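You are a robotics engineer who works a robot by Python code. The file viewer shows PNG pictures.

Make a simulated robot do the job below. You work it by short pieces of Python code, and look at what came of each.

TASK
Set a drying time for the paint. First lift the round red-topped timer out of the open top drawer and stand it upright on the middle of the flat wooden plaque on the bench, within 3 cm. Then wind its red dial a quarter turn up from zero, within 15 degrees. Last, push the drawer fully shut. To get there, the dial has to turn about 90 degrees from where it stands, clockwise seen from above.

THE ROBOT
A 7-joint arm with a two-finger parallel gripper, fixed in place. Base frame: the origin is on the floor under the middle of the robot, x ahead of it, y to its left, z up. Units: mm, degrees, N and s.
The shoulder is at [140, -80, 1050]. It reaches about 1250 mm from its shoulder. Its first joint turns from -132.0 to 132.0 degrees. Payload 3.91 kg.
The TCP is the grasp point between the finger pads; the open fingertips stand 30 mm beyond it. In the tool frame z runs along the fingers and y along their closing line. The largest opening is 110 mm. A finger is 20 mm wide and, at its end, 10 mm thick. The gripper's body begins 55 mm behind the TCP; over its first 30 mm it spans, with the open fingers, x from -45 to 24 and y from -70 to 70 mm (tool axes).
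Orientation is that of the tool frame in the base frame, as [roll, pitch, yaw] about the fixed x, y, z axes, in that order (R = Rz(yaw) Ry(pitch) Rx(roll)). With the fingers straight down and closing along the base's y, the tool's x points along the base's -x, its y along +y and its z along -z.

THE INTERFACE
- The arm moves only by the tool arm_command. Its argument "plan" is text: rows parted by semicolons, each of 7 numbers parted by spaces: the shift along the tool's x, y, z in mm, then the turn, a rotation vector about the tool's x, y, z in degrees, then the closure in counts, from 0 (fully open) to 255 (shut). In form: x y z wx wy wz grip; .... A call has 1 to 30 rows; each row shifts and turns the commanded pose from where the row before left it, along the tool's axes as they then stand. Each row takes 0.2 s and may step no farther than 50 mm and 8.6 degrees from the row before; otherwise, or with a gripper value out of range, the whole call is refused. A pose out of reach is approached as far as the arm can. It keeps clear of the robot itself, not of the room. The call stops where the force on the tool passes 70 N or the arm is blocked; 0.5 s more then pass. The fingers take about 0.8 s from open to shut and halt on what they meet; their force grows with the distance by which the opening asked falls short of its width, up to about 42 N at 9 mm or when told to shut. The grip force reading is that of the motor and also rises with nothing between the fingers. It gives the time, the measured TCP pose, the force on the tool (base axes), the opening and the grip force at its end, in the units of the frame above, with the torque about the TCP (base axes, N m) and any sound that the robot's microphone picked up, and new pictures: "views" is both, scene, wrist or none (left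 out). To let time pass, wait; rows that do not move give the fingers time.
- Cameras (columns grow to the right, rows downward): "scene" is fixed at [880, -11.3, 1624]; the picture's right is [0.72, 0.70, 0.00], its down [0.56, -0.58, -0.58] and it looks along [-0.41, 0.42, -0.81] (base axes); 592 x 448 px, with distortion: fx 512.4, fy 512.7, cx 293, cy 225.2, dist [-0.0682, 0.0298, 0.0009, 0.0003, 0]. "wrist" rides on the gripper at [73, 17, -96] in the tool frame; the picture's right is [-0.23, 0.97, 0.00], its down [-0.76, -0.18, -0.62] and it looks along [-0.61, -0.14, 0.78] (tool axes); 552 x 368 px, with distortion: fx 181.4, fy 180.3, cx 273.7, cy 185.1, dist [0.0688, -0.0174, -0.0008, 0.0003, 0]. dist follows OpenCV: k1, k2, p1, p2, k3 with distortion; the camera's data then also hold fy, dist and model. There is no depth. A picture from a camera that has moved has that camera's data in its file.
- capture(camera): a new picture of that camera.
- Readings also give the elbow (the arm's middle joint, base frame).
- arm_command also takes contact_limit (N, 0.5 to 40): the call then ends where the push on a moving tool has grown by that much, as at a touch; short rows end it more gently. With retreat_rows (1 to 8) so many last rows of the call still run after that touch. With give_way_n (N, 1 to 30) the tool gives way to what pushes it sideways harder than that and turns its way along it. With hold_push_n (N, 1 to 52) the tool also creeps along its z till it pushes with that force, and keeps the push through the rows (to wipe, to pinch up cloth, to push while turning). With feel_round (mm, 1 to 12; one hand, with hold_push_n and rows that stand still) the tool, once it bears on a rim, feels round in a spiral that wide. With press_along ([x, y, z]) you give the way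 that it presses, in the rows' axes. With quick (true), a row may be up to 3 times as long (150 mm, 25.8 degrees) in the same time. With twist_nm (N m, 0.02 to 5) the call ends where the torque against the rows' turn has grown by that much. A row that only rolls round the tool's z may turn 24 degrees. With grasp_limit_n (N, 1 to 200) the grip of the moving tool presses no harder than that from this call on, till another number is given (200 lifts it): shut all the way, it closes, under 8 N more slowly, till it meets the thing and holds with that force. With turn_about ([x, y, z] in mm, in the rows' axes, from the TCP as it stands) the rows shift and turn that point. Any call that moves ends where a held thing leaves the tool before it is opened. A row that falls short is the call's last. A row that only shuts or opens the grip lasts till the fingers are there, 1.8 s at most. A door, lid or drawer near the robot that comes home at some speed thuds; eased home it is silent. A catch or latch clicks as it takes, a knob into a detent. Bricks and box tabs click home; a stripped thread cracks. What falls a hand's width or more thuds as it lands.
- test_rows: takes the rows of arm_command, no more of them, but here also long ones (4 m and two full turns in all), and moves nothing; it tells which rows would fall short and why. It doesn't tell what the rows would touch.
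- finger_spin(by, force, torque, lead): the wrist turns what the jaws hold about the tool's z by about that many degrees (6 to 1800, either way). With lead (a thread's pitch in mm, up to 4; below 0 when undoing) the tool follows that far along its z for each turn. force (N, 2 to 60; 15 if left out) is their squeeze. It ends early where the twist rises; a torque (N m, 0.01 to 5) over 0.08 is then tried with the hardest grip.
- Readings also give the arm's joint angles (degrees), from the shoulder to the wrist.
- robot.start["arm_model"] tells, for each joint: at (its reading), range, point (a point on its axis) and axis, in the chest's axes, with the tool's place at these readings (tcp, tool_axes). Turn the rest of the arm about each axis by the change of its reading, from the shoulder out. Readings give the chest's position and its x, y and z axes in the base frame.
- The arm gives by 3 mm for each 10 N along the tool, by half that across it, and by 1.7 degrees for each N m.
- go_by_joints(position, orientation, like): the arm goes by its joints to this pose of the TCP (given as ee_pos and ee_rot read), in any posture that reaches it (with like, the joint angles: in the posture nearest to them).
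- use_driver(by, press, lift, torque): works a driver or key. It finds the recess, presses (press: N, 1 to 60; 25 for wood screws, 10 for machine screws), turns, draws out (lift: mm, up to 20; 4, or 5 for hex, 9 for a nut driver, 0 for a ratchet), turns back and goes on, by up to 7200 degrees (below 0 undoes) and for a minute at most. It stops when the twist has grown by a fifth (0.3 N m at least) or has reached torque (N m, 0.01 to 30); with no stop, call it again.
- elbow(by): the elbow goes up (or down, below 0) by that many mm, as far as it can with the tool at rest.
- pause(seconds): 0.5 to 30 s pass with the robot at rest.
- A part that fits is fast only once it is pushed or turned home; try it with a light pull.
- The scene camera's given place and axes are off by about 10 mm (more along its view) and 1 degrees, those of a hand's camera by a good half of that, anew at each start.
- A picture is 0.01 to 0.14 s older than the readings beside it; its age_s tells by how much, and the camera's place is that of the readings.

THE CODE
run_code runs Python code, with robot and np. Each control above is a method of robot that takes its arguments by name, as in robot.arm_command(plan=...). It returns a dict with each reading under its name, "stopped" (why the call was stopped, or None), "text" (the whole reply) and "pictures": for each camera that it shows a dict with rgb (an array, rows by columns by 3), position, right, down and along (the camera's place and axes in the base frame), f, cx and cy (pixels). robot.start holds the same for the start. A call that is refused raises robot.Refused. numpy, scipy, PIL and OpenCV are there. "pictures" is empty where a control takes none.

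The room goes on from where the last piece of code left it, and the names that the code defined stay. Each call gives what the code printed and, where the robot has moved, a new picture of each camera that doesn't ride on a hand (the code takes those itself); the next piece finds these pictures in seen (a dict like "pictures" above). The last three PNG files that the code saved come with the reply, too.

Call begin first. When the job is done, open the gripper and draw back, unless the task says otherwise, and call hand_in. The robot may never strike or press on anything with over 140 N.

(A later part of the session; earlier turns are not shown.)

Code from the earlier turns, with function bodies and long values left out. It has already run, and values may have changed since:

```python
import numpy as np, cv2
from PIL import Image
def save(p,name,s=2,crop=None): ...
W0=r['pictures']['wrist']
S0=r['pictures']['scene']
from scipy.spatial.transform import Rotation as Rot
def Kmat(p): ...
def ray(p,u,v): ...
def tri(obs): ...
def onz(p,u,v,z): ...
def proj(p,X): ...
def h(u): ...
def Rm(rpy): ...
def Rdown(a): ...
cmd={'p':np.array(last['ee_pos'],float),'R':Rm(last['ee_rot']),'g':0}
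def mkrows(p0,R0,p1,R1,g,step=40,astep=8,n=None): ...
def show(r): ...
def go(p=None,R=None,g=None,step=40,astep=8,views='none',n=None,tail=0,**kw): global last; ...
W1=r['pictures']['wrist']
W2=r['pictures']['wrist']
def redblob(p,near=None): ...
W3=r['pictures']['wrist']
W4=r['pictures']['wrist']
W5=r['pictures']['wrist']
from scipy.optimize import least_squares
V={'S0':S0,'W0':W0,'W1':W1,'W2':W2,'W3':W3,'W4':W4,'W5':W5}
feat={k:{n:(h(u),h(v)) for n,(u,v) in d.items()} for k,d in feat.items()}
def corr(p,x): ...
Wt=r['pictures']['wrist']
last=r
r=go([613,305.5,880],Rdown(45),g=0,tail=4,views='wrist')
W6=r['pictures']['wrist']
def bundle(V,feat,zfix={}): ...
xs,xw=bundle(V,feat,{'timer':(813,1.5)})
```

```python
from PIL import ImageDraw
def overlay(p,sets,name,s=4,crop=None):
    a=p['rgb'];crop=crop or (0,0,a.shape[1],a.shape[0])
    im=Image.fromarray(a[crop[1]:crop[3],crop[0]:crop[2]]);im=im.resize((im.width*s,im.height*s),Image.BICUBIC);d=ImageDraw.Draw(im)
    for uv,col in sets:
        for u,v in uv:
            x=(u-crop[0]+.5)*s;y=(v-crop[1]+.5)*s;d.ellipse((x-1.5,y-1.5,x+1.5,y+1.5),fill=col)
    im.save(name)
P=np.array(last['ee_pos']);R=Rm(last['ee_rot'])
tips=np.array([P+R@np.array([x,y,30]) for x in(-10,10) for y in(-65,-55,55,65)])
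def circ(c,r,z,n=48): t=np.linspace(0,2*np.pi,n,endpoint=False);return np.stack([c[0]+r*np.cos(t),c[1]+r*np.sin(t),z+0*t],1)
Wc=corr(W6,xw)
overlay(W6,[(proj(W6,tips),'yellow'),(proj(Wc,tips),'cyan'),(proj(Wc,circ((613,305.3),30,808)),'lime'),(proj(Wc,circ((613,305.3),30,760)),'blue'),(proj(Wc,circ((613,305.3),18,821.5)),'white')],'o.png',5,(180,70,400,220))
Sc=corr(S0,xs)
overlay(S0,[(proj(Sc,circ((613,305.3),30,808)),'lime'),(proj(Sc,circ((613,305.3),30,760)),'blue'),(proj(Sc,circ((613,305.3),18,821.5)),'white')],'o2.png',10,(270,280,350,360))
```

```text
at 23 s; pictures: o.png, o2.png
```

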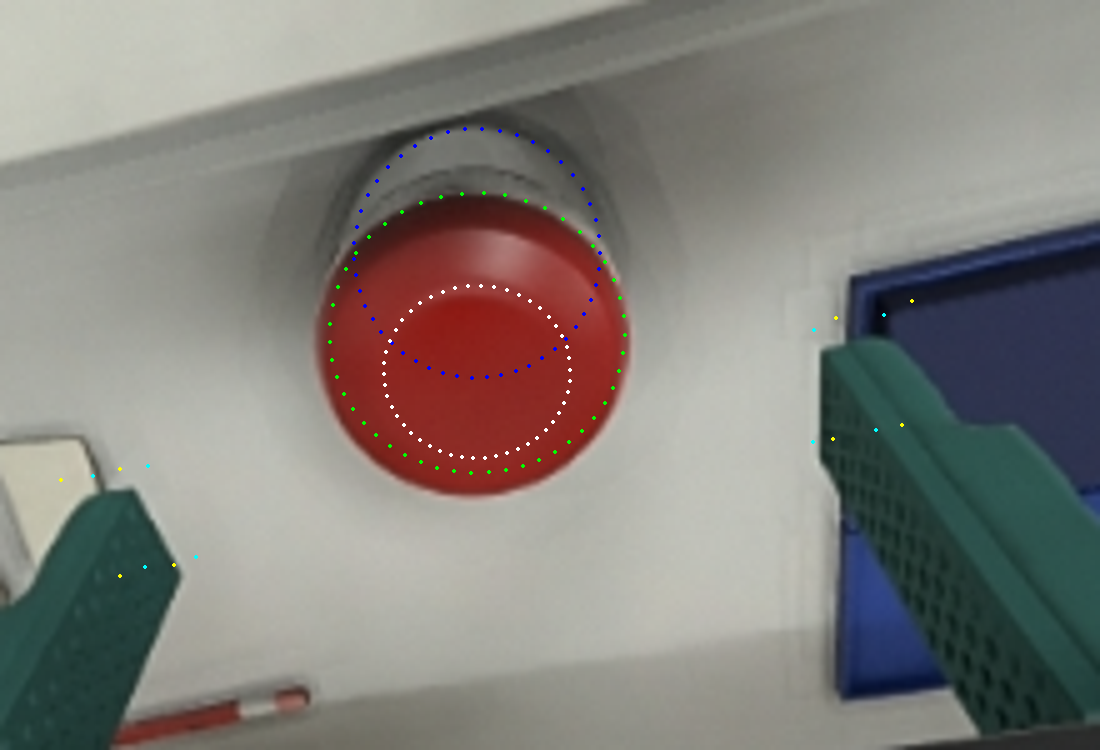

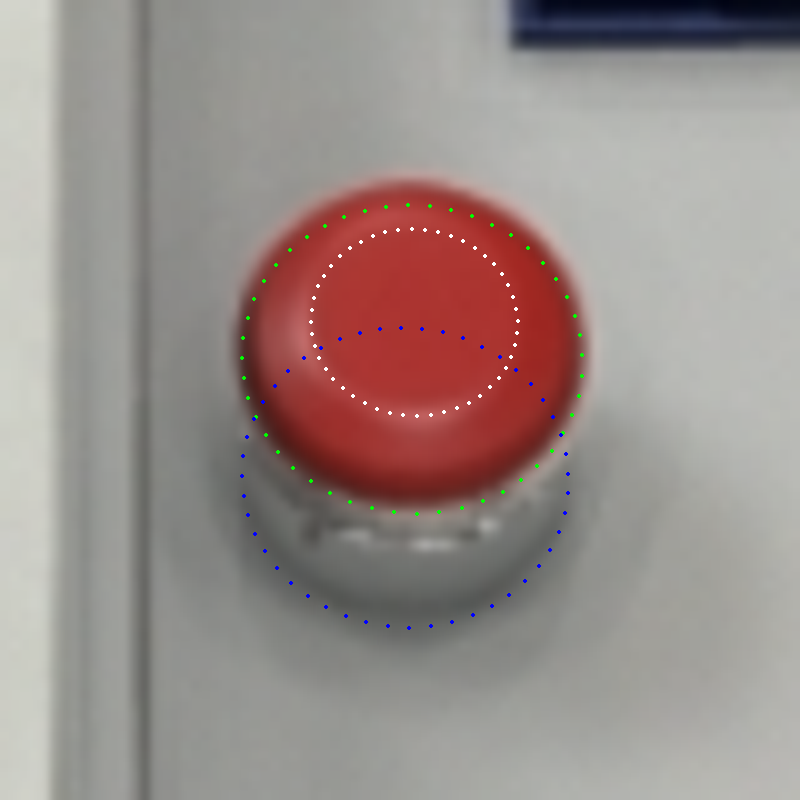

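```python
r=go([613,305.3,835],Rdown(45),step=5,contact_limit=4)
r=go([613,305.3,804],Rdown(45),step=4,contact_limit=4,views='both',tail=1); W7=r['pictures']['wrist']; save(W7,'w.png'); save(r['pictures']['scene'],'s.png',4,(220,210,400,380))
```

```text
{'stopped': None, 'clock': 25.4, 'ee_pos': [613.8, 304.7, 836.5], 'ee_rot': [-179.8, -0.3, -135.1], 'force': [0.0, 0.4, 0.3], 'wrist_torque': [-0.04, -0.03, -0.02], 'opening': 109.8, 'grip_force': 0.0, 'joint angles': [-36.5, 35.0, 3.1, 118.2, -4.2, 27.2, -2.1]}
{"joints allow a turn about the tool's z of": [230.0, -220.0]}
{'stopped': None, 'clock': 27.7, 'ee_pos': [613.4, 305.7, 804.4], 'ee_rot': [-179.8, 0.1, -135.1], 'force': [0.0, 0.1, 0.9], 'wrist_torque': [0.0, 0.02, 0.01], 'opening': 109.8, 'grip_force': 0.1, 'joint angles': [-36.9, 38.0, 2.8, 118.3, -4.5, 23.7, -1.7]}
{"joints allow a turn about the tool's z of": [230.0, -220.0]}
at 28 s; pictures: scene, w.png, s.png
```

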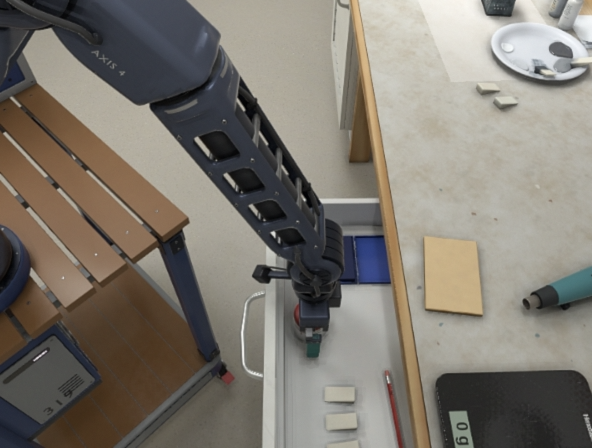

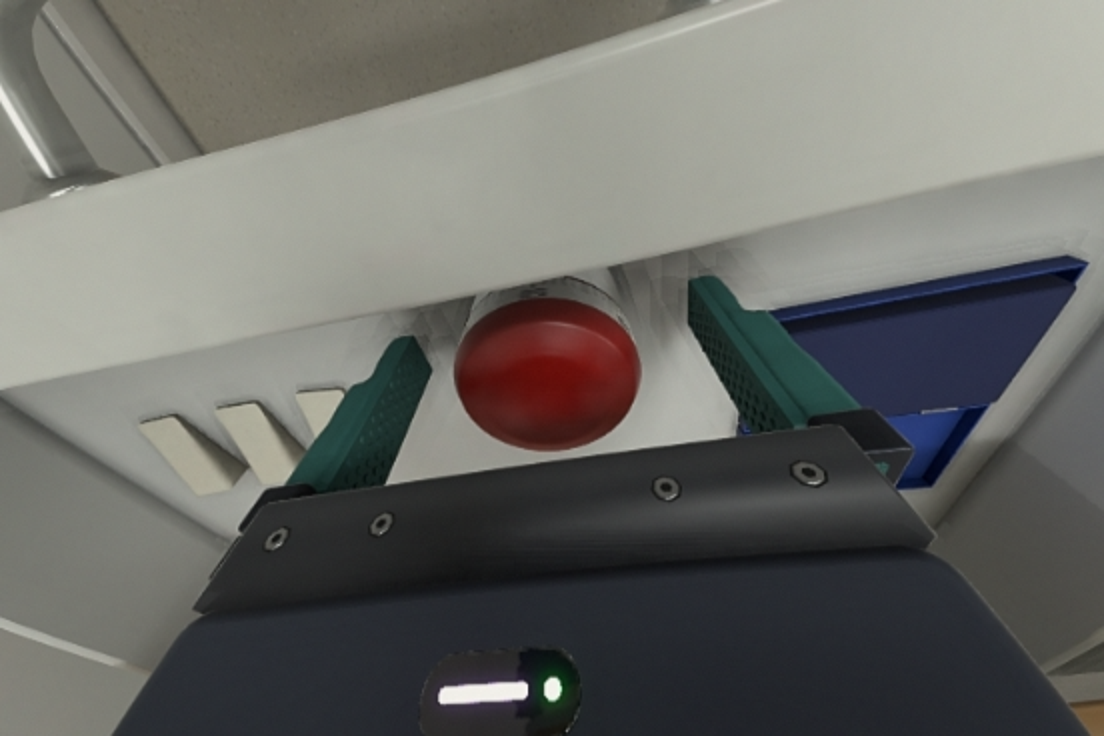

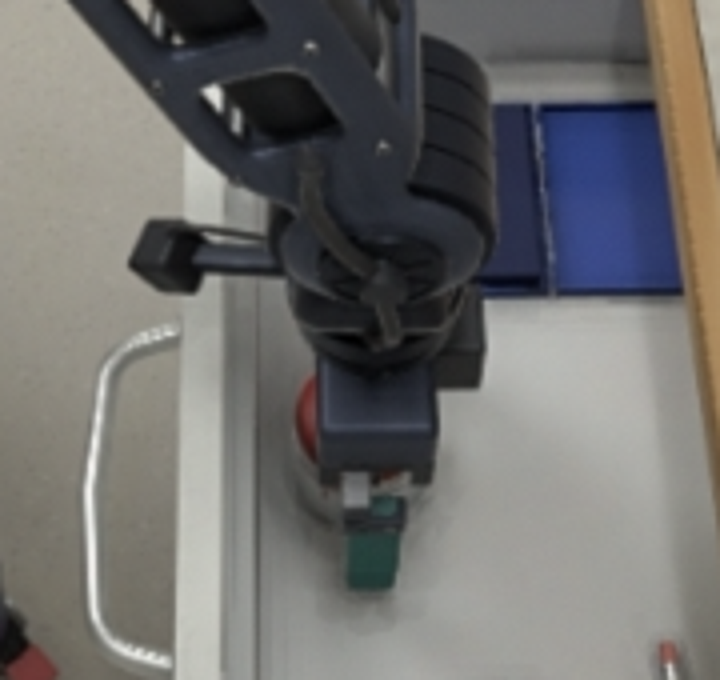

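```python
cmd['g']=255
last=robot.arm_command(plan='0 0 0 0 0 0 255; 0 0 0 0 0 0 255; 0 0 0 0 0 0 255',grasp_limit_n=22,views='wrist'); show(last)
Wg=last['pictures']['wrist']; grasp_pose=(last['ee_pos'],last['ee_rot'])
r=go([613.4,305.6,830],Rdown(45),step=7,tail=3,views='wrist')
if not r['stopped'] and r['opening']>50:
    r=go([613.4,305.6,1010],Rdown(45),step=20,tail=3,views='both')
W8=r['pictures']['wrist']; save(W8,'w.png'); save(W8,'w2.png',8,(215,115,335,235))
```

```text
{'stopped': None, 'clock': 30.6, 'ee_pos': [613.1, 305.6, 804.2], 'ee_rot': [179.6, 0.0, -135.1], 'force': [-0.8, -0.7, 0.8], 'wrist_torque': [0.01, -0.02, -0.02], 'opening': 61.6, 'grip_force': 20.8, 'joint angles': [-36.3, 38.0, 3.4, 118.3, -4.2, 23.7, -2.1]}
{'mean force': [0.08, -0.06, 0.49], "joints allow a turn about the tool's z of": [230.0, -220.0]}
{'stopped': None, 'clock': 32.1, 'ee_pos': [613.9, 307.4, 831.4], 'ee_rot': [-180.0, 0.1, -135.1], 'force': [-0.8, 0.3, -1.7], 'wrist_torque': [0.01, 0.0, -0.01], 'opening': 61.6, 'grip_force': 20.2, 'joint angles': [-36.7, 35.6, 3.2, 118.2, -4.4, 26.2, -1.7]}
{'mean force': [-0.11, -0.11, -1.22], "joints allow a turn about the tool's z of": [230.0, -220.0]}
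{'stopped': None, 'clock': 34.6, 'ee_pos': [610.2, 302.4, 1009.8], 'ee_rot': [-180.0, 0.1, -135.1], 'force': [-0.9, -1.4, -1.9], 'wrist_torque': [0.01, 0.02, 0.02], 'opening': 61.6, 'grip_force': 19.9, 'joint angles': [-34.7, 20.1, 5.3, 116.0, -2.7, 44.0, -3.3]}
{'mean force': [-0.18, -0.11, -1.23], "joints allow a turn about the tool's z of": [230.0, -220.0]}
at 35 s; pictures: scene, w.png, w2.png
```

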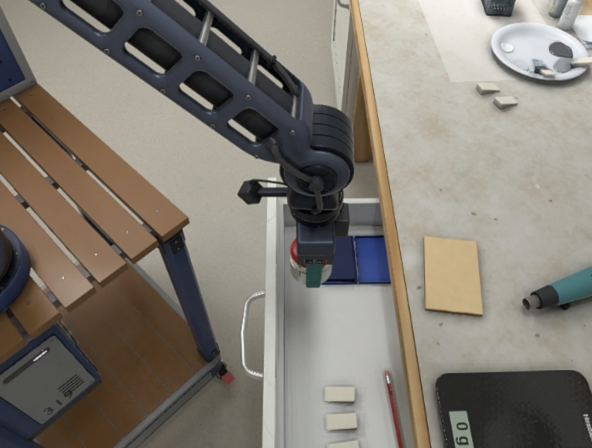

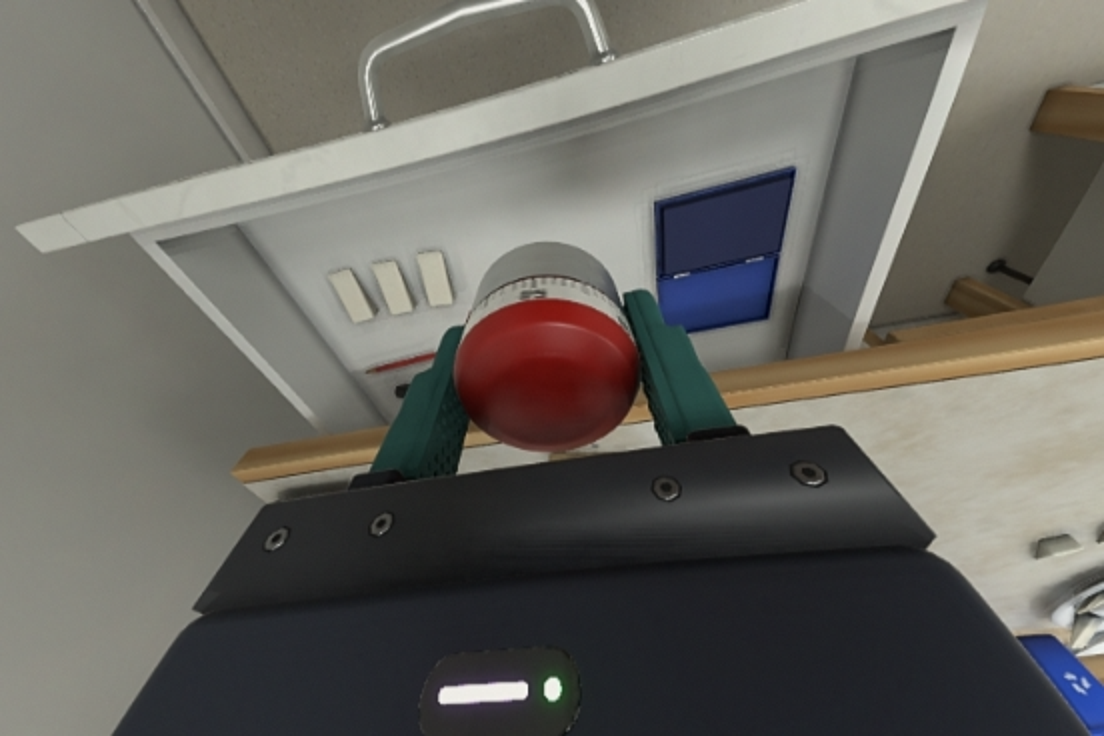

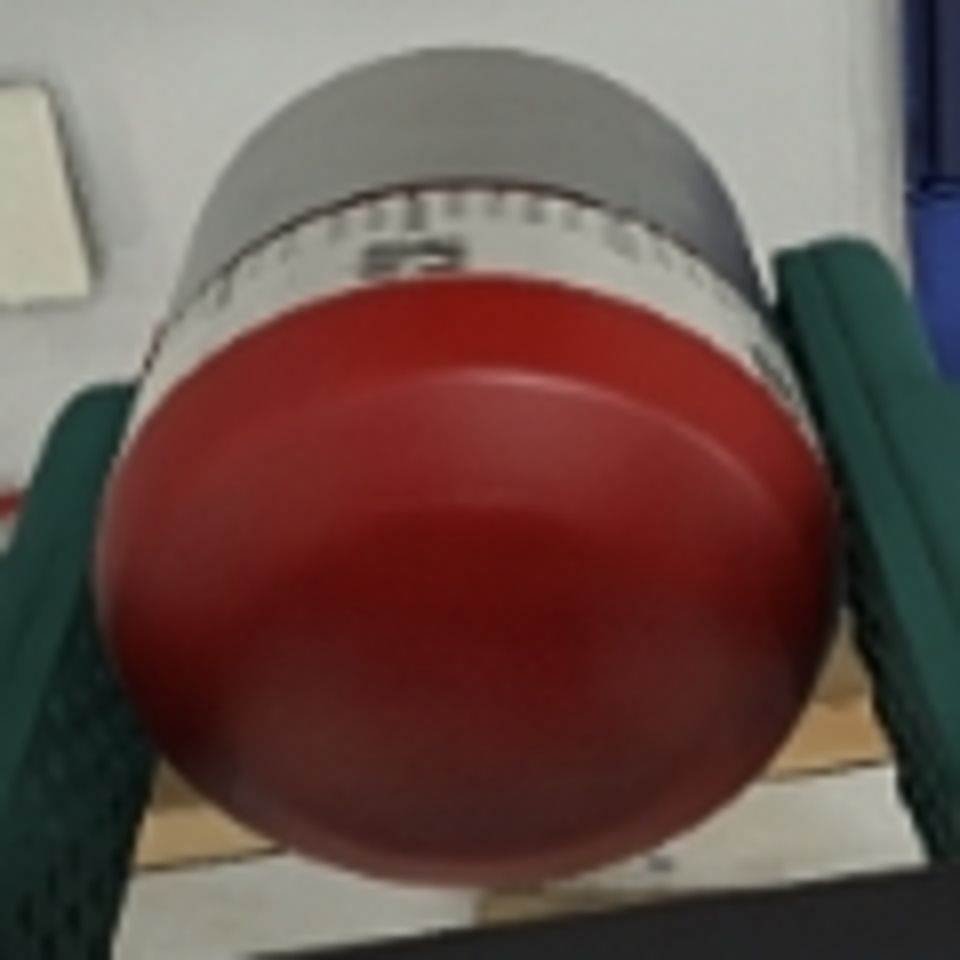

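```python
pc=np.array([onz(Sc,h(u),h(v),910) for u,v in [(847,473),(952,481),(965,629),(851,619)]]);print(pc,pc.mean(0))
PC=pc.mean(0)
r=go([PC[0],PC[1],1030],Rdown(45),step=20,tail=2,views='both'); W9=r['pictures']['wrist']
overlay(W9,[(proj(corr(W9,xw),pc),'cyan'),(proj(W9,pc),'blue')],'w.png',2)
```

```text
[[681.4 510.3 910. ]
 [751.2 567.3 910. ]
 [835.9 454.  910. ]
 [766.8 398.7 910. ]] [758.825 482.575 910.   ]
{'stopped': None, 'clock': 37.6, 'ee_pos': [759.7, 484.4, 1027.1], 'ee_rot': [-179.9, -0.1, -134.6], 'force': [-0.2, 0.7, -2.4], 'wrist_torque': [0.03, 0.02, -0.03], 'opening': 61.6, 'grip_force': 20.3, 'joint angles': [-39.3, 39.8, 4.7, 79.4, -3.6, 60.9, -0.7]}
{'mean force': [0.36, -0.15, -1.78], "joints allow a turn about the tool's z of": [210.0, -200.0]}
at 38 s; pictures: scene, w.png
```

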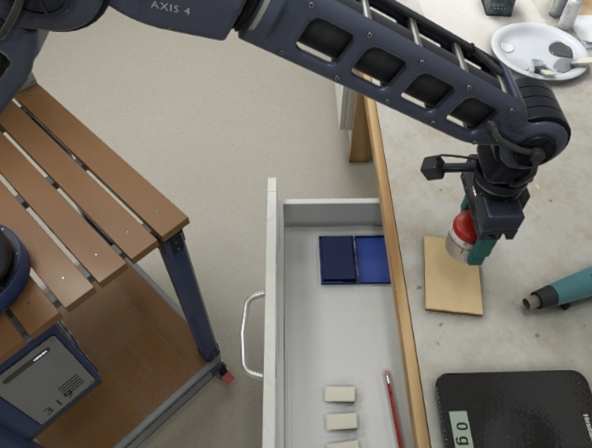

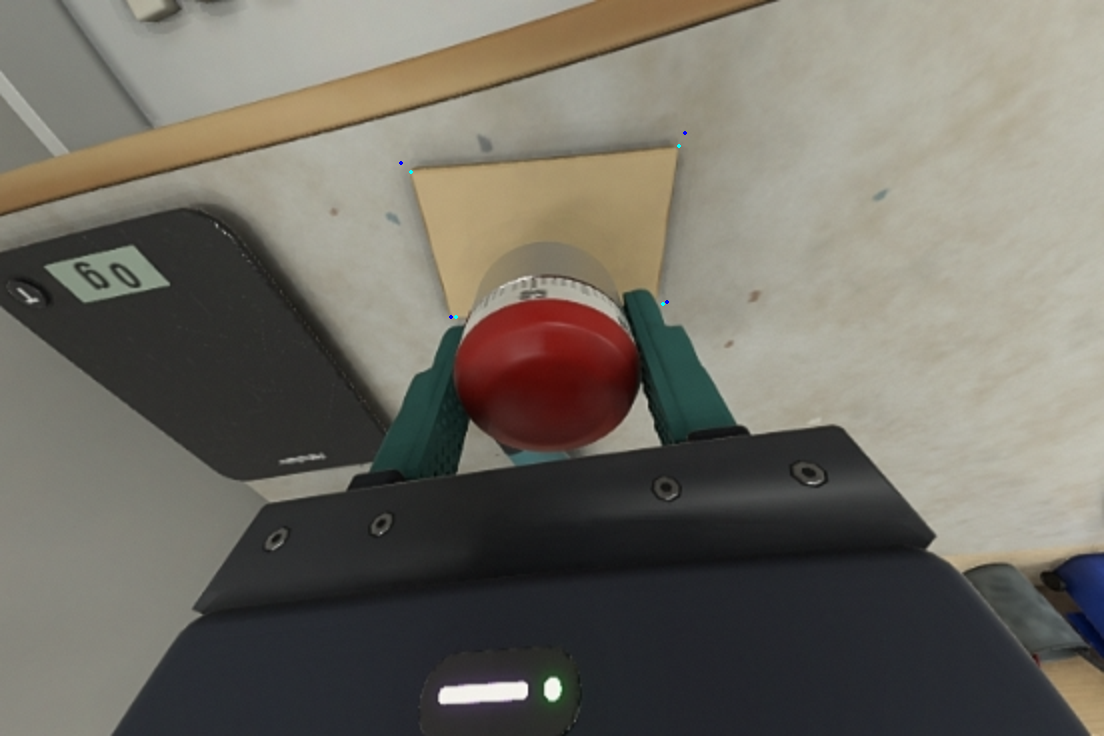

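```python
go([758.8,482.6,975],Rdown(45),step=12,tail=1)
r=go([758.8,482.6,940],Rdown(45),step=2,contact_limit=3,views='both')
last=robot.pause(seconds=0.6); show(last)
save(r['pictures']['wrist'],'w.png'); save(r['pictures']['scene'],'s.png',8,(400,200,520,330))
```

```text
{'stopped': None, 'clock': 39.1, 'ee_pos': [758.8, 482.6, 977.0], 'ee_rot': [-180.0, -0.1, -135.1], 'force': [-0.8, 0.3, -1.8], 'wrist_torque': [-0.01, -0.03, 0.01], 'opening': 61.6, 'grip_force': 20.6, 'joint angles': [-39.4, 42.3, 4.6, 81.4, -3.8, 56.6, 0.0]}
{"joints allow a turn about the tool's z of": [210.0, -200.0]}
{'stopped': "stopped in row 14: the force on the tool changed by as much as was asked; the commanded pose now lies on the row's line, as far along as the tool got", 'clock': 42.5, 'ee_pos': [758.4, 483.5, 953.4], 'ee_rot': [-180.0, -0.1, -135.1], 'force': [0.5, -1.1, -2.1], 'wrist_torque': [-0.01, -0.02, 0.02], 'opening': 61.6, 'grip_force': 20.0, 'joint angles': [-39.5, 43.6, 4.5, 81.9, -3.9, 54.8, 0.2]}
{"joints allow a turn about the tool's z of": [210.0, -200.0], 'stopped in row 14': "the force on the tool changed by as much as was asked; the commanded pose now lies on the row's line, as far along as the tool got"}
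{'stopped': None, 'clock': 43.0, 'ee_pos': [758.4, 483.5, 953.4], 'ee_rot': [-180.0, -0.1, -135.1], 'force': [-0.9, -0.6, -1.0], 'wrist_torque': [0.02, 0.02, 0.0], 'opening': 61.6, 'grip_force': 20.5, 'joint angles': [-39.5, 43.6, 4.5, 81.9, -3.9, 54.8, 0.2]}
{'mean force': [0.01, 0.0, -1.48]}
at 43 s; pictures: scene, w.png, s.png
```

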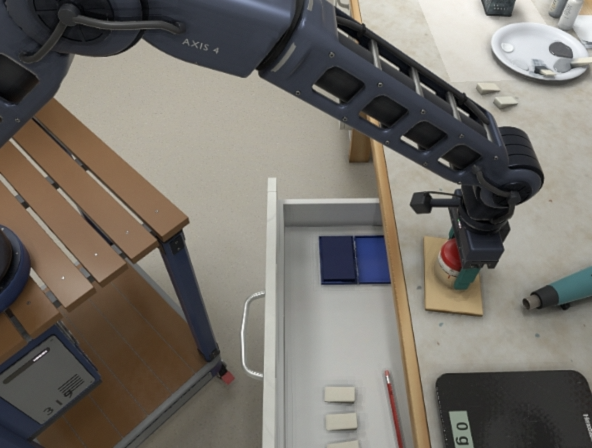

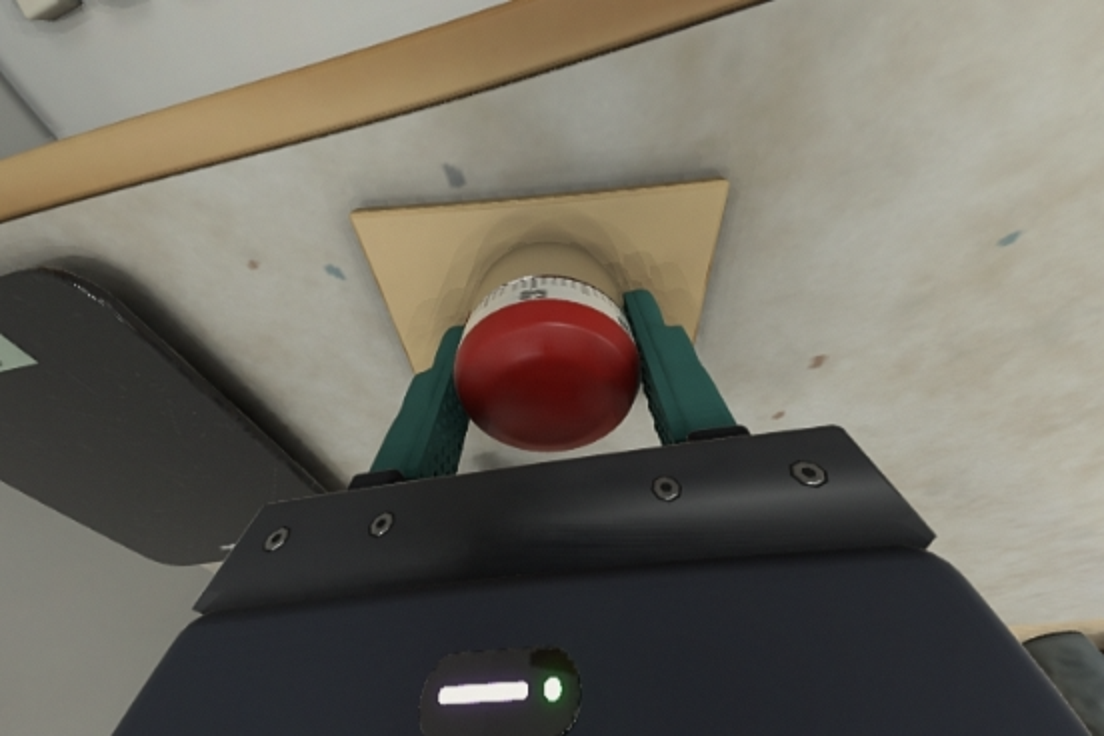

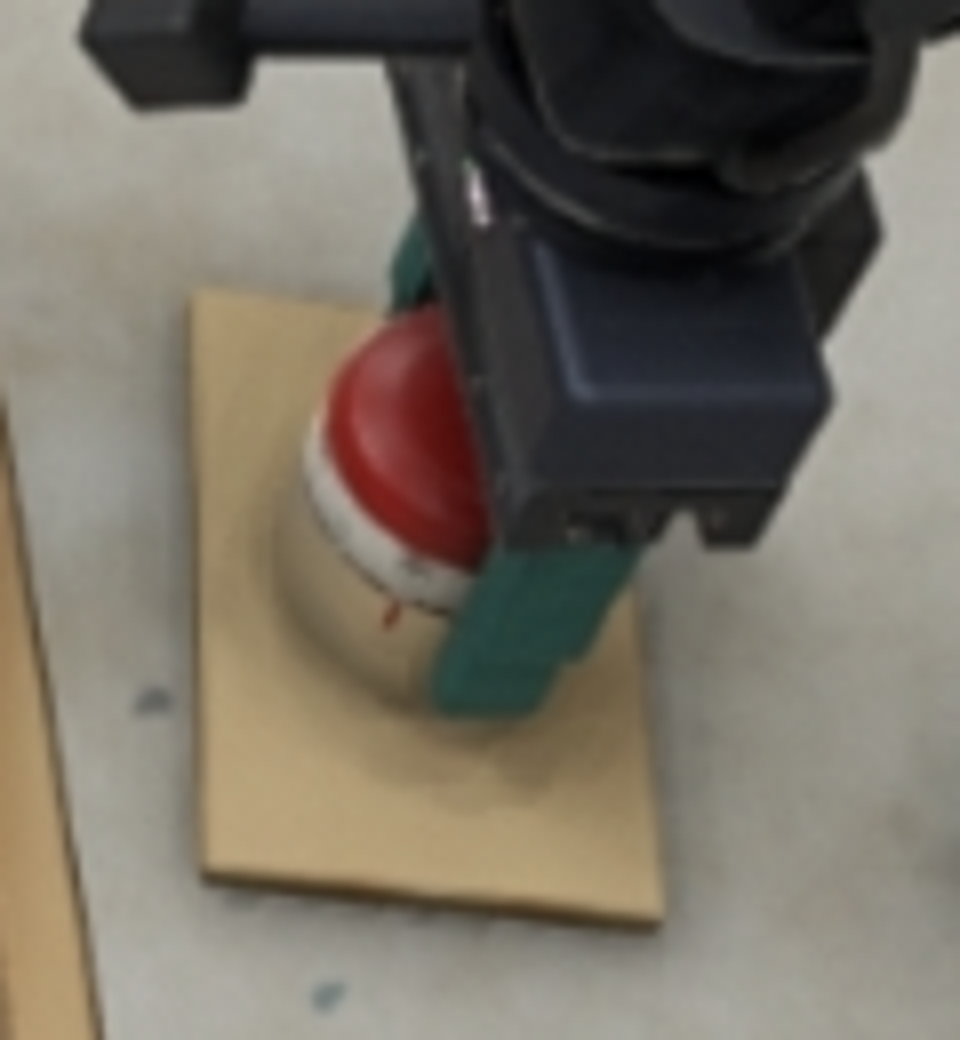

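```python
for i in range(4):
    last=robot.arm_command(plan='0 0 0.7 0 0 0 255; 0 0 0 0 0 0 255; 0 0 0 0 0 0 255; 0 0 0 0 0 0 255; 0 0 0 0 0 0 255'); show(last)
    if last['mean force'][2]>0.3: break
```

```text
{'stopped': None, 'clock': 44.1, 'ee_pos': [758.4, 483.5, 953.5], 'ee_rot': [-180.0, -0.1, -135.1], 'force': [0.4, 0.2, -1.7], 'wrist_torque': [-0.01, 0.02, -0.02], 'opening': 61.6, 'grip_force': 20.0, 'joint angles': [-39.5, 43.6, 4.6, 81.9, -3.9, 54.8, 0.2]}
{'mean force': [-0.09, -0.18, -1.31], "joints allow a turn about the tool's z of": [210.0, -200.0]}
{'stopped': None, 'clock': 45.2, 'ee_pos': [757.9, 483.0, 953.1], 'ee_rot': [180.0, 0.0, -135.1], 'force': [0.9, 0.6, 2.8], 'wrist_torque': [0.14, -0.03, -0.06], 'opening': 61.6, 'grip_force': 20.2, 'joint angles': [-39.4, 43.5, 4.6, 82.2, -3.8, 54.4, 0.1]}
{'mean force': [0.91, 0.86, 1.85], "joints allow a turn about the tool's z of": [210.0, -200.0]}
at 45 s; pictures: scene
```

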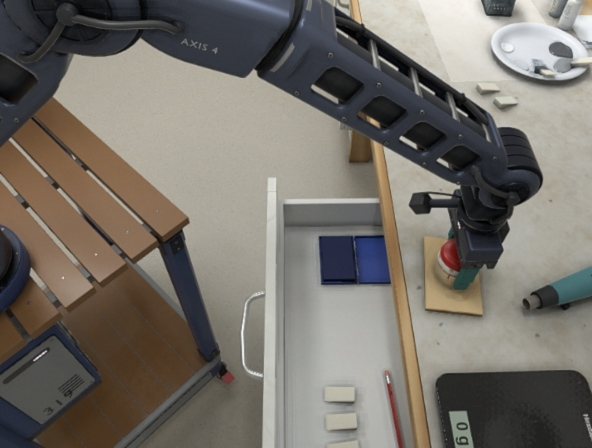

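```python
cmd['g']=0
last=robot.arm_command(plan='0 0 0 0 0 0 90; 0 0 0 0 0 0 60; 0 0 0 0 0 0 0; 0 0 0 0 0 0 0'); show(last)
go([758,483,1020],Rdown(45),step=15)
r=go([758,483,1020],Rdown(110),tail=1,views='wrist'); Wa=r['pictures']['wrist']
az=np.radians(277); off=np.array([np.cos(az),np.sin(az),0])
r=go(np.array([758,483,975])+off*55+[0,0,45],Rdown(110),tail=1,views='both'); Wb=r['pictures']['wrist']
save(Wb,'w.png'); 
m,st,c=redblob(Wb); save(Wb,'w2.png',8,(int(c[0])-55,int(c[1])-65,int(c[0])+55,int(c[1])+45))
```

```text
{'stopped': None, 'clock': 47.6, 'ee_pos': [758.1, 483.5, 954.0], 'ee_rot': [180.0, 0.0, -135.1], 'force': [0.2, 0.6, -0.2], 'wrist_torque': [0.01, 0.02, -0.01], 'opening': 109.4, 'grip_force': 0.0, 'joint angles': [-39.4, 43.5, 4.7, 82.1, -3.8, 54.5, 0.1]}
{'mean force': [-0.15, -0.08, -0.19], "joints allow a turn about the tool's z of": [210.0, -200.0]}
{'stopped': None, 'clock': 49.2, 'ee_pos': [759.0, 482.9, 1017.7], 'ee_rot': [180.0, 0.0, -135.1], 'force': [-0.3, 0.3, -0.1], 'wrist_torque': [-0.02, -0.03, 0.01], 'opening': 109.4, 'grip_force': 0.0, 'joint angles': [-39.1, 40.1, 5.0, 80.2, -3.6, 59.8, -0.1]}
{"joints allow a turn about the tool's z of": [210.0, -200.0]}
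{'stopped': None, 'clock': 51.5, 'ee_pos': [756.3, 483.2, 1021.5], 'ee_rot': [179.9, 0.1, -70.0], 'force': [0.0, 0.6, -0.1], 'wrist_torque': [0.02, -0.01, -0.02], 'opening': 109.4, 'grip_force': 0.0, 'joint angles': [-29.7, 41.2, 20.3, 80.3, -15.0, 61.2, -57.4]}
{"joints allow a turn about the tool's z of": [270.0, -140.0]}
{'stopped': None, 'clock': 52.4, 'ee_pos': [766.3, 429.5, 1018.3], 'ee_rot': [-179.8, -0.1, -69.5], 'force': [0.7, -0.7, -1.1], 'wrist_torque': [0.0, 0.02, -0.01], 'opening': 109.4, 'grip_force': 0.0, 'joint angles': [-25.8, 38.5, 20.3, 85.5, -15.0, 58.5, -60.5]}
{"joints allow a turn about the tool's z of": [280.0, -140.0]}
at 52 s; pictures: scene, w.png, w2.png
```

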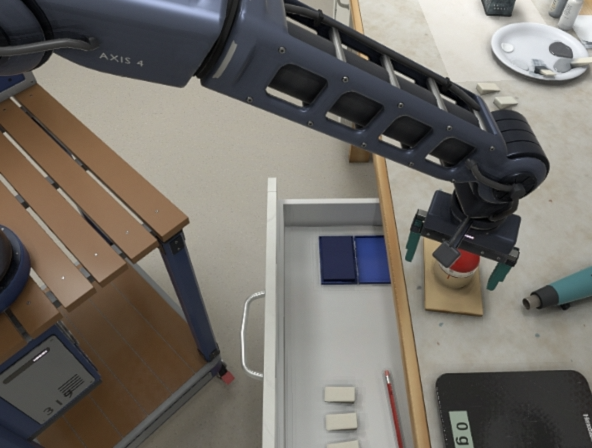

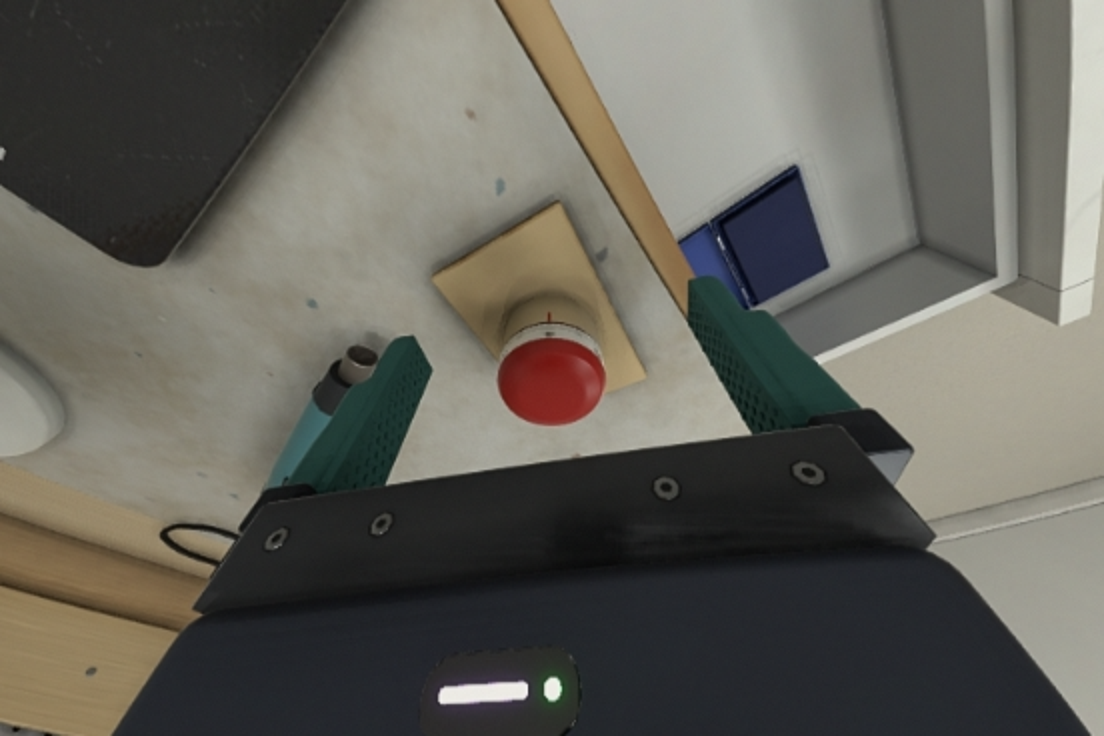

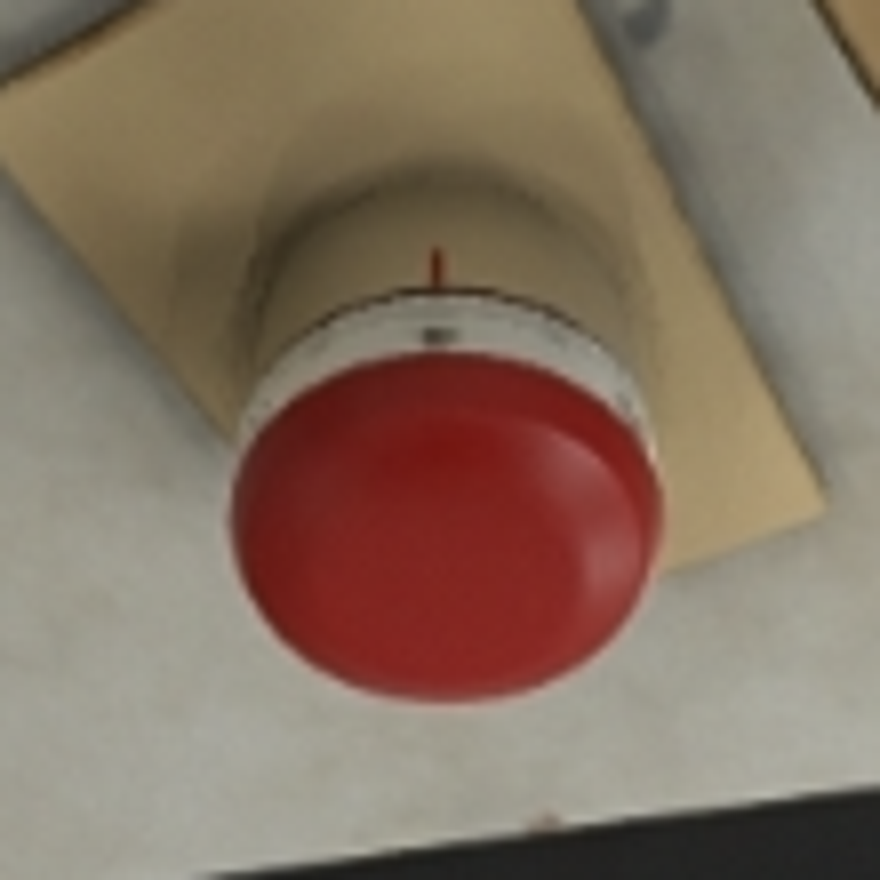

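```python
TC=np.array([758.3,483.3])
go([758.3,483.3,1020],Rdown(110))
r=go([758.3,483.3,972],Rdown(110),step=5,contact_limit=4,tail=1,views='wrist'); Wc1=r['pictures']['wrist']
def unwrap(p,x,c=None,rad=31.2,a0=187,a1=367,z0=905,z1=970,sa=6,sz=8):
    c=TC if c is None else c
    q=corr(p,x)
    A,Z=np.meshgrid(np.radians(np.arange(a0,a1,1/sa)),np.arange(z1,z0,-1/sz))
    X=np.stack([c[0]+rad*np.cos(A),c[1]+rad*np.sin(A),Z],-1)
    uv=proj(q,X.reshape(-1,3)).reshape(*A.shape,2).astype(np.float32)
    im=Image.fromarray(cv2.remap(p['rgb'],uv[...,0],uv[...,1],cv2.INTER_CUBIC));d=ImageDraw.Draw(im)
    for a in range(int(np.ceil(a0/10))*10,a1,10): d.line([((a-a0)*sa,0),((a-a0)*sa,10)],fill='cyan'); d.text(((a-a0)*sa+2,10),str(a),fill='cyan')
    for z in range(int(np.ceil(z0/5))*5,z1,5): d.line([(0,(z1-z)*sz),(12,(z1-z)*sz)],fill='cyan'); d.text((14,(z1-z)*sz-5),str(z),fill='cyan')
    return im
unwrap(Wc1,xw).save('u1.png'); unwrap(Wb,xw).save('u2.png'); save(Wc1,'w2.png',8,(215,105,335,225))
print(tri([(corr(p,xw),*redblob(p)[2]) for p in (Wa,Wb,Wc1)]))
```

```text
{'stopped': None, 'clock': 53.4, 'ee_pos': [757.4, 479.9, 1020.4], 'ee_rot': [-179.9, -0.3, -70.1], 'force': [0.3, 0.1, 0.6], 'wrist_torque': [0.0, -0.02, 0.01], 'opening': 109.4, 'grip_force': 0.1, 'joint angles': [-29.7, 41.2, 20.2, 80.5, -15.5, 61.0, -57.1]}
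{"joints allow a turn about the tool's z of": [270.0, -140.0]}
{'stopped': None, 'clock': 55.9, 'ee_pos': [757.5, 487.0, 974.0], 'ee_rot': [179.9, 0.2, -70.1], 'force': [0.4, 0.0, 0.2], 'wrist_torque': [0.01, 0.01, 0.01], 'opening': 109.4, 'grip_force': 0.2, 'joint angles': [-30.0, 44.0, 19.8, 81.2, -16.0, 57.5, -56.6]}
{"joints allow a turn about the tool's z of": [270.0, -140.0]}
(array([759.4, 480.1, 964.1]), [np.float64(0.4), np.float64(0.3), np.float64(0.5)])
at 56 s; pictures: scene, u1.png, u2.png, w2.png
```

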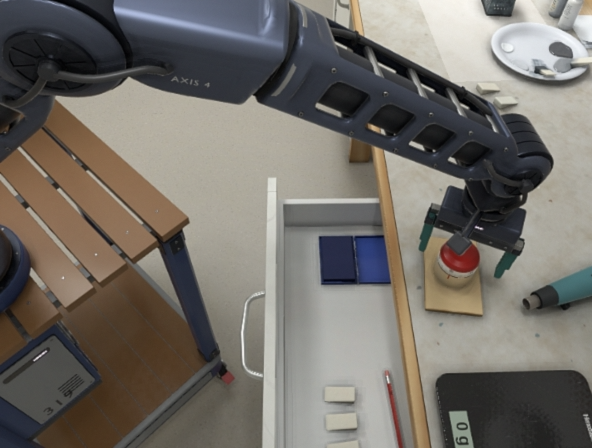

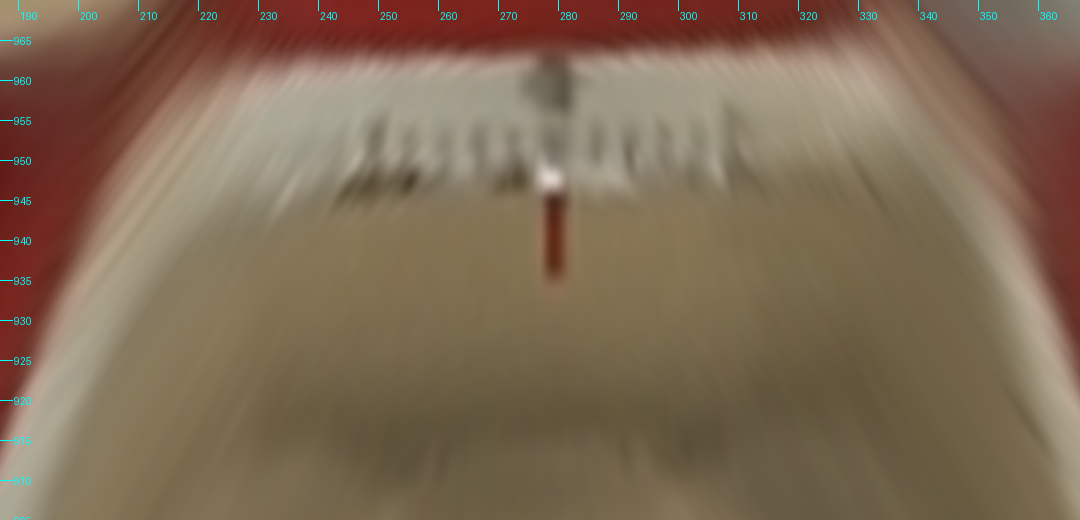

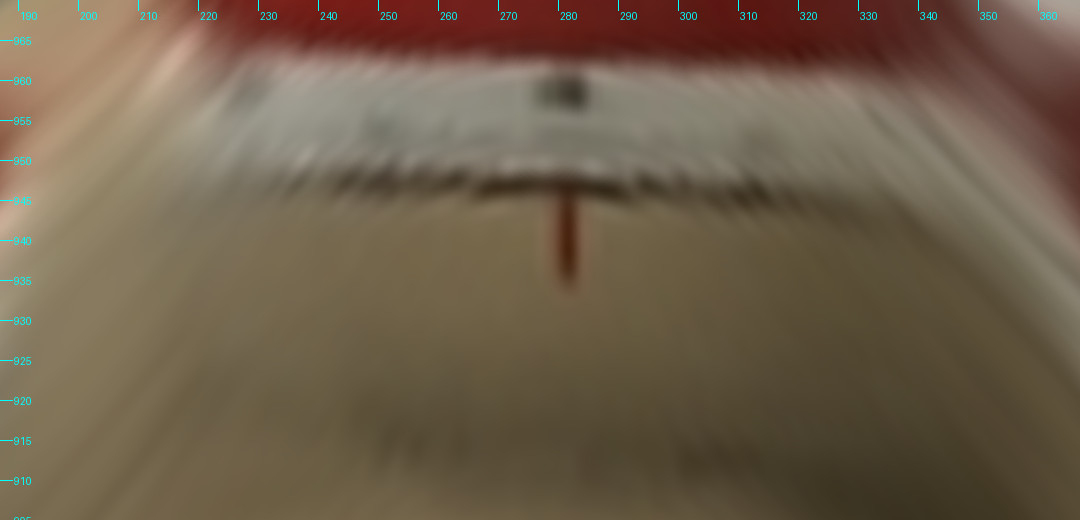

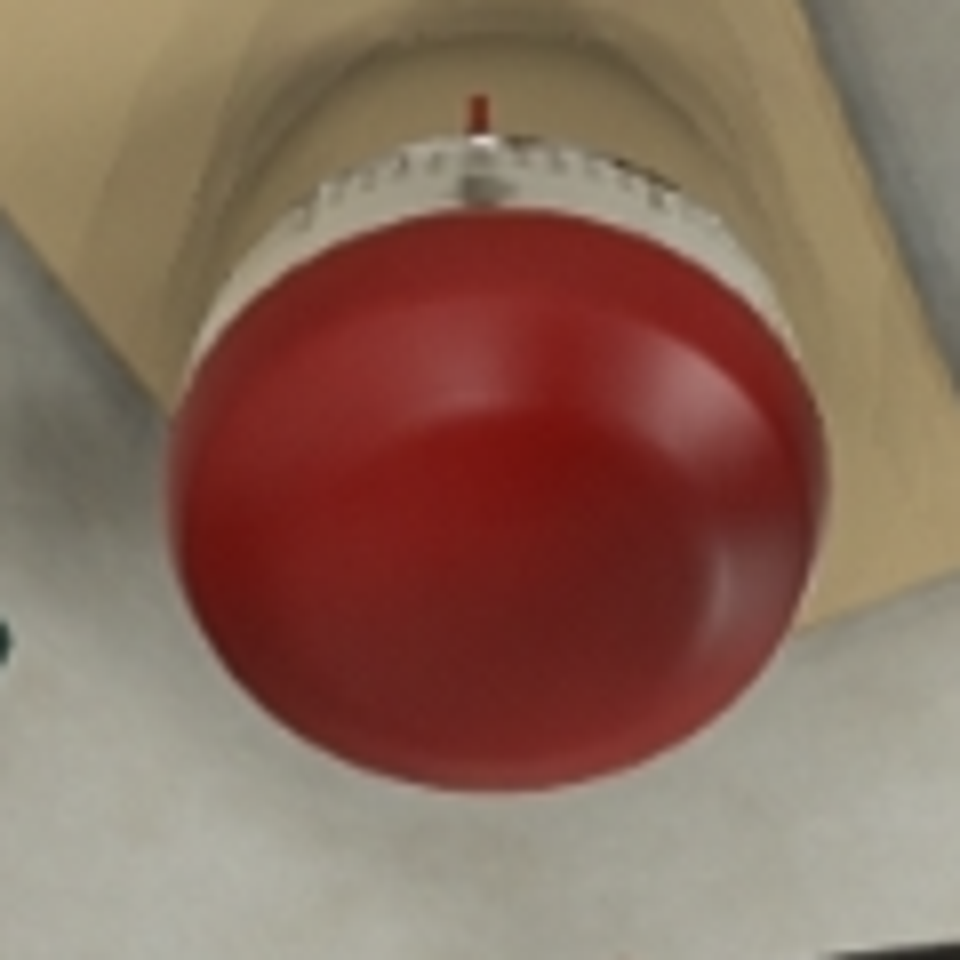

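```python
def settle(p,R,g=None,tol=0.7,**kw):
    global last
    for i in range(3):
        last=robot.pause(seconds=0.5)
        e=np.array(p)-np.array(last['ee_pos']); ea=np.degrees(Rot.from_matrix(Rm(last['ee_rot']).T@R).magnitude())
        if np.linalg.norm(e)<tol and ea<0.5: break
        go(p,R,g,tail=1,**kw)
    show(last)
go([758.3,483.3,979],Rdown(150),astep=6,tail=1)
settle([758.3,483.2,978],Rdown(150),tol=0.9)
r=robot.capture(camera='wrist'); save(r['pictures']['wrist'],'w.png')
cmd['g']=255
last=robot.arm_command(plan='0 0 0 0 0 0 255; 0 0 0 0 0 0 255; 0 0 0 0 0 0 255; 0 0 0 0 0 0 255',grasp_limit_n=35,views='both'); show(last)
Wd0=last['pictures']['wrist']; save(Wd0,'w2.png',8,(215,105,335,225)); save(last['pictures']['scene'],'s.png',8,(400,200,520,330))
```

```text
{'stopped': None, 'clock': 57.9, 'ee_pos': [759.8, 482.7, 976.5], 'ee_rot': [-180.0, 0.1, -29.9], 'force': [0.1, 0.9, -0.7], 'wrist_torque': [-0.03, 0.02, 0.01], 'opening': 109.4, 'grip_force': 0.2, 'joint angles': [-24.2, 45.5, 29.1, 81.2, -23.6, 59.5, -91.9]}
{"joints allow a turn about the tool's z of": [310.0, -100.0]}
{'stopped': None, 'clock': 58.9, 'ee_pos': [760.5, 483.1, 978.8], 'ee_rot': [-180.0, 0.1, -30.2], 'force': [0.0, -0.1, 0.4], 'wrist_torque': [0.0, 0.03, -0.01], 'opening': 109.4, 'grip_force': 0.1, 'joint angles': [-24.3, 45.4, 29.1, 81.1, -23.5, 59.6, -91.7]}
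{"joints allow a turn about the tool's z of": [310.0, -100.0]}
{'stopped': None, 'clock': 59.9, 'ee_pos': [757.5, 482.6, 977.6], 'ee_rot': [-180.0, 0.1, -30.2], 'force': [-0.1, -0.3, 0.2], 'wrist_torque': [-0.01, -0.01, -0.03], 'opening': 109.4, 'grip_force': 0.1, 'joint angles': [-24.3, 45.2, 29.1, 81.5, -23.5, 59.4, -91.6]}
{"joints allow a turn about the tool's z of": [310.0, -100.0]}
{'stopped': None, 'clock': 61.1, 'ee_pos': [757.8, 484.6, 979.4], 'ee_rot': [-179.7, -0.3, -29.6], 'force': [-0.2, -0.2, -0.4], 'wrist_torque': [0.01, 0.0, -0.03], 'opening': 109.4, 'grip_force': 0.2, 'joint angles': [-24.5, 45.1, 29.0, 81.6, -23.9, 59.1, -91.7]}
{"joints allow a turn about the tool's z of": [310.0, -100.0]}
{'stopped': None, 'clock': 61.1, 'ee_pos': [757.8, 484.6, 979.4], 'ee_rot': [-179.7, -0.3, -29.6], 'force': [-0.2, -0.2, -0.4], 'wrist_torque': [0.01, 0.0, -0.03], 'opening': 109.4, 'grip_force': 0.2, 'joint angles': [-24.5, 45.1, 29.0, 81.6, -23.9, 59.1, -91.7]}
{"joints allow a turn about the tool's z of": [310.0, -100.0]}
{'stopped': None, 'clock': 63.6, 'ee_pos': [757.7, 484.2, 979.3], 'ee_rot': [-179.7, -0.3, -29.6], 'force': [-0.3, -0.2, -0.3], 'wrist_torque': [-0.03, 0.02, -0.04], 'opening': 60.6, 'grip_force': 32.9, 'joint angles': [-24.5, 45.1, 29.0, 81.6, -23.9, 59.1, -91.7]}
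{'mean force': [-0.23, -0.05, 0.29], "joints allow a turn about the tool's z of": [310.0, -100.0]}
at 64 s; pictures: scene, w.png, w2.png, s.png
```

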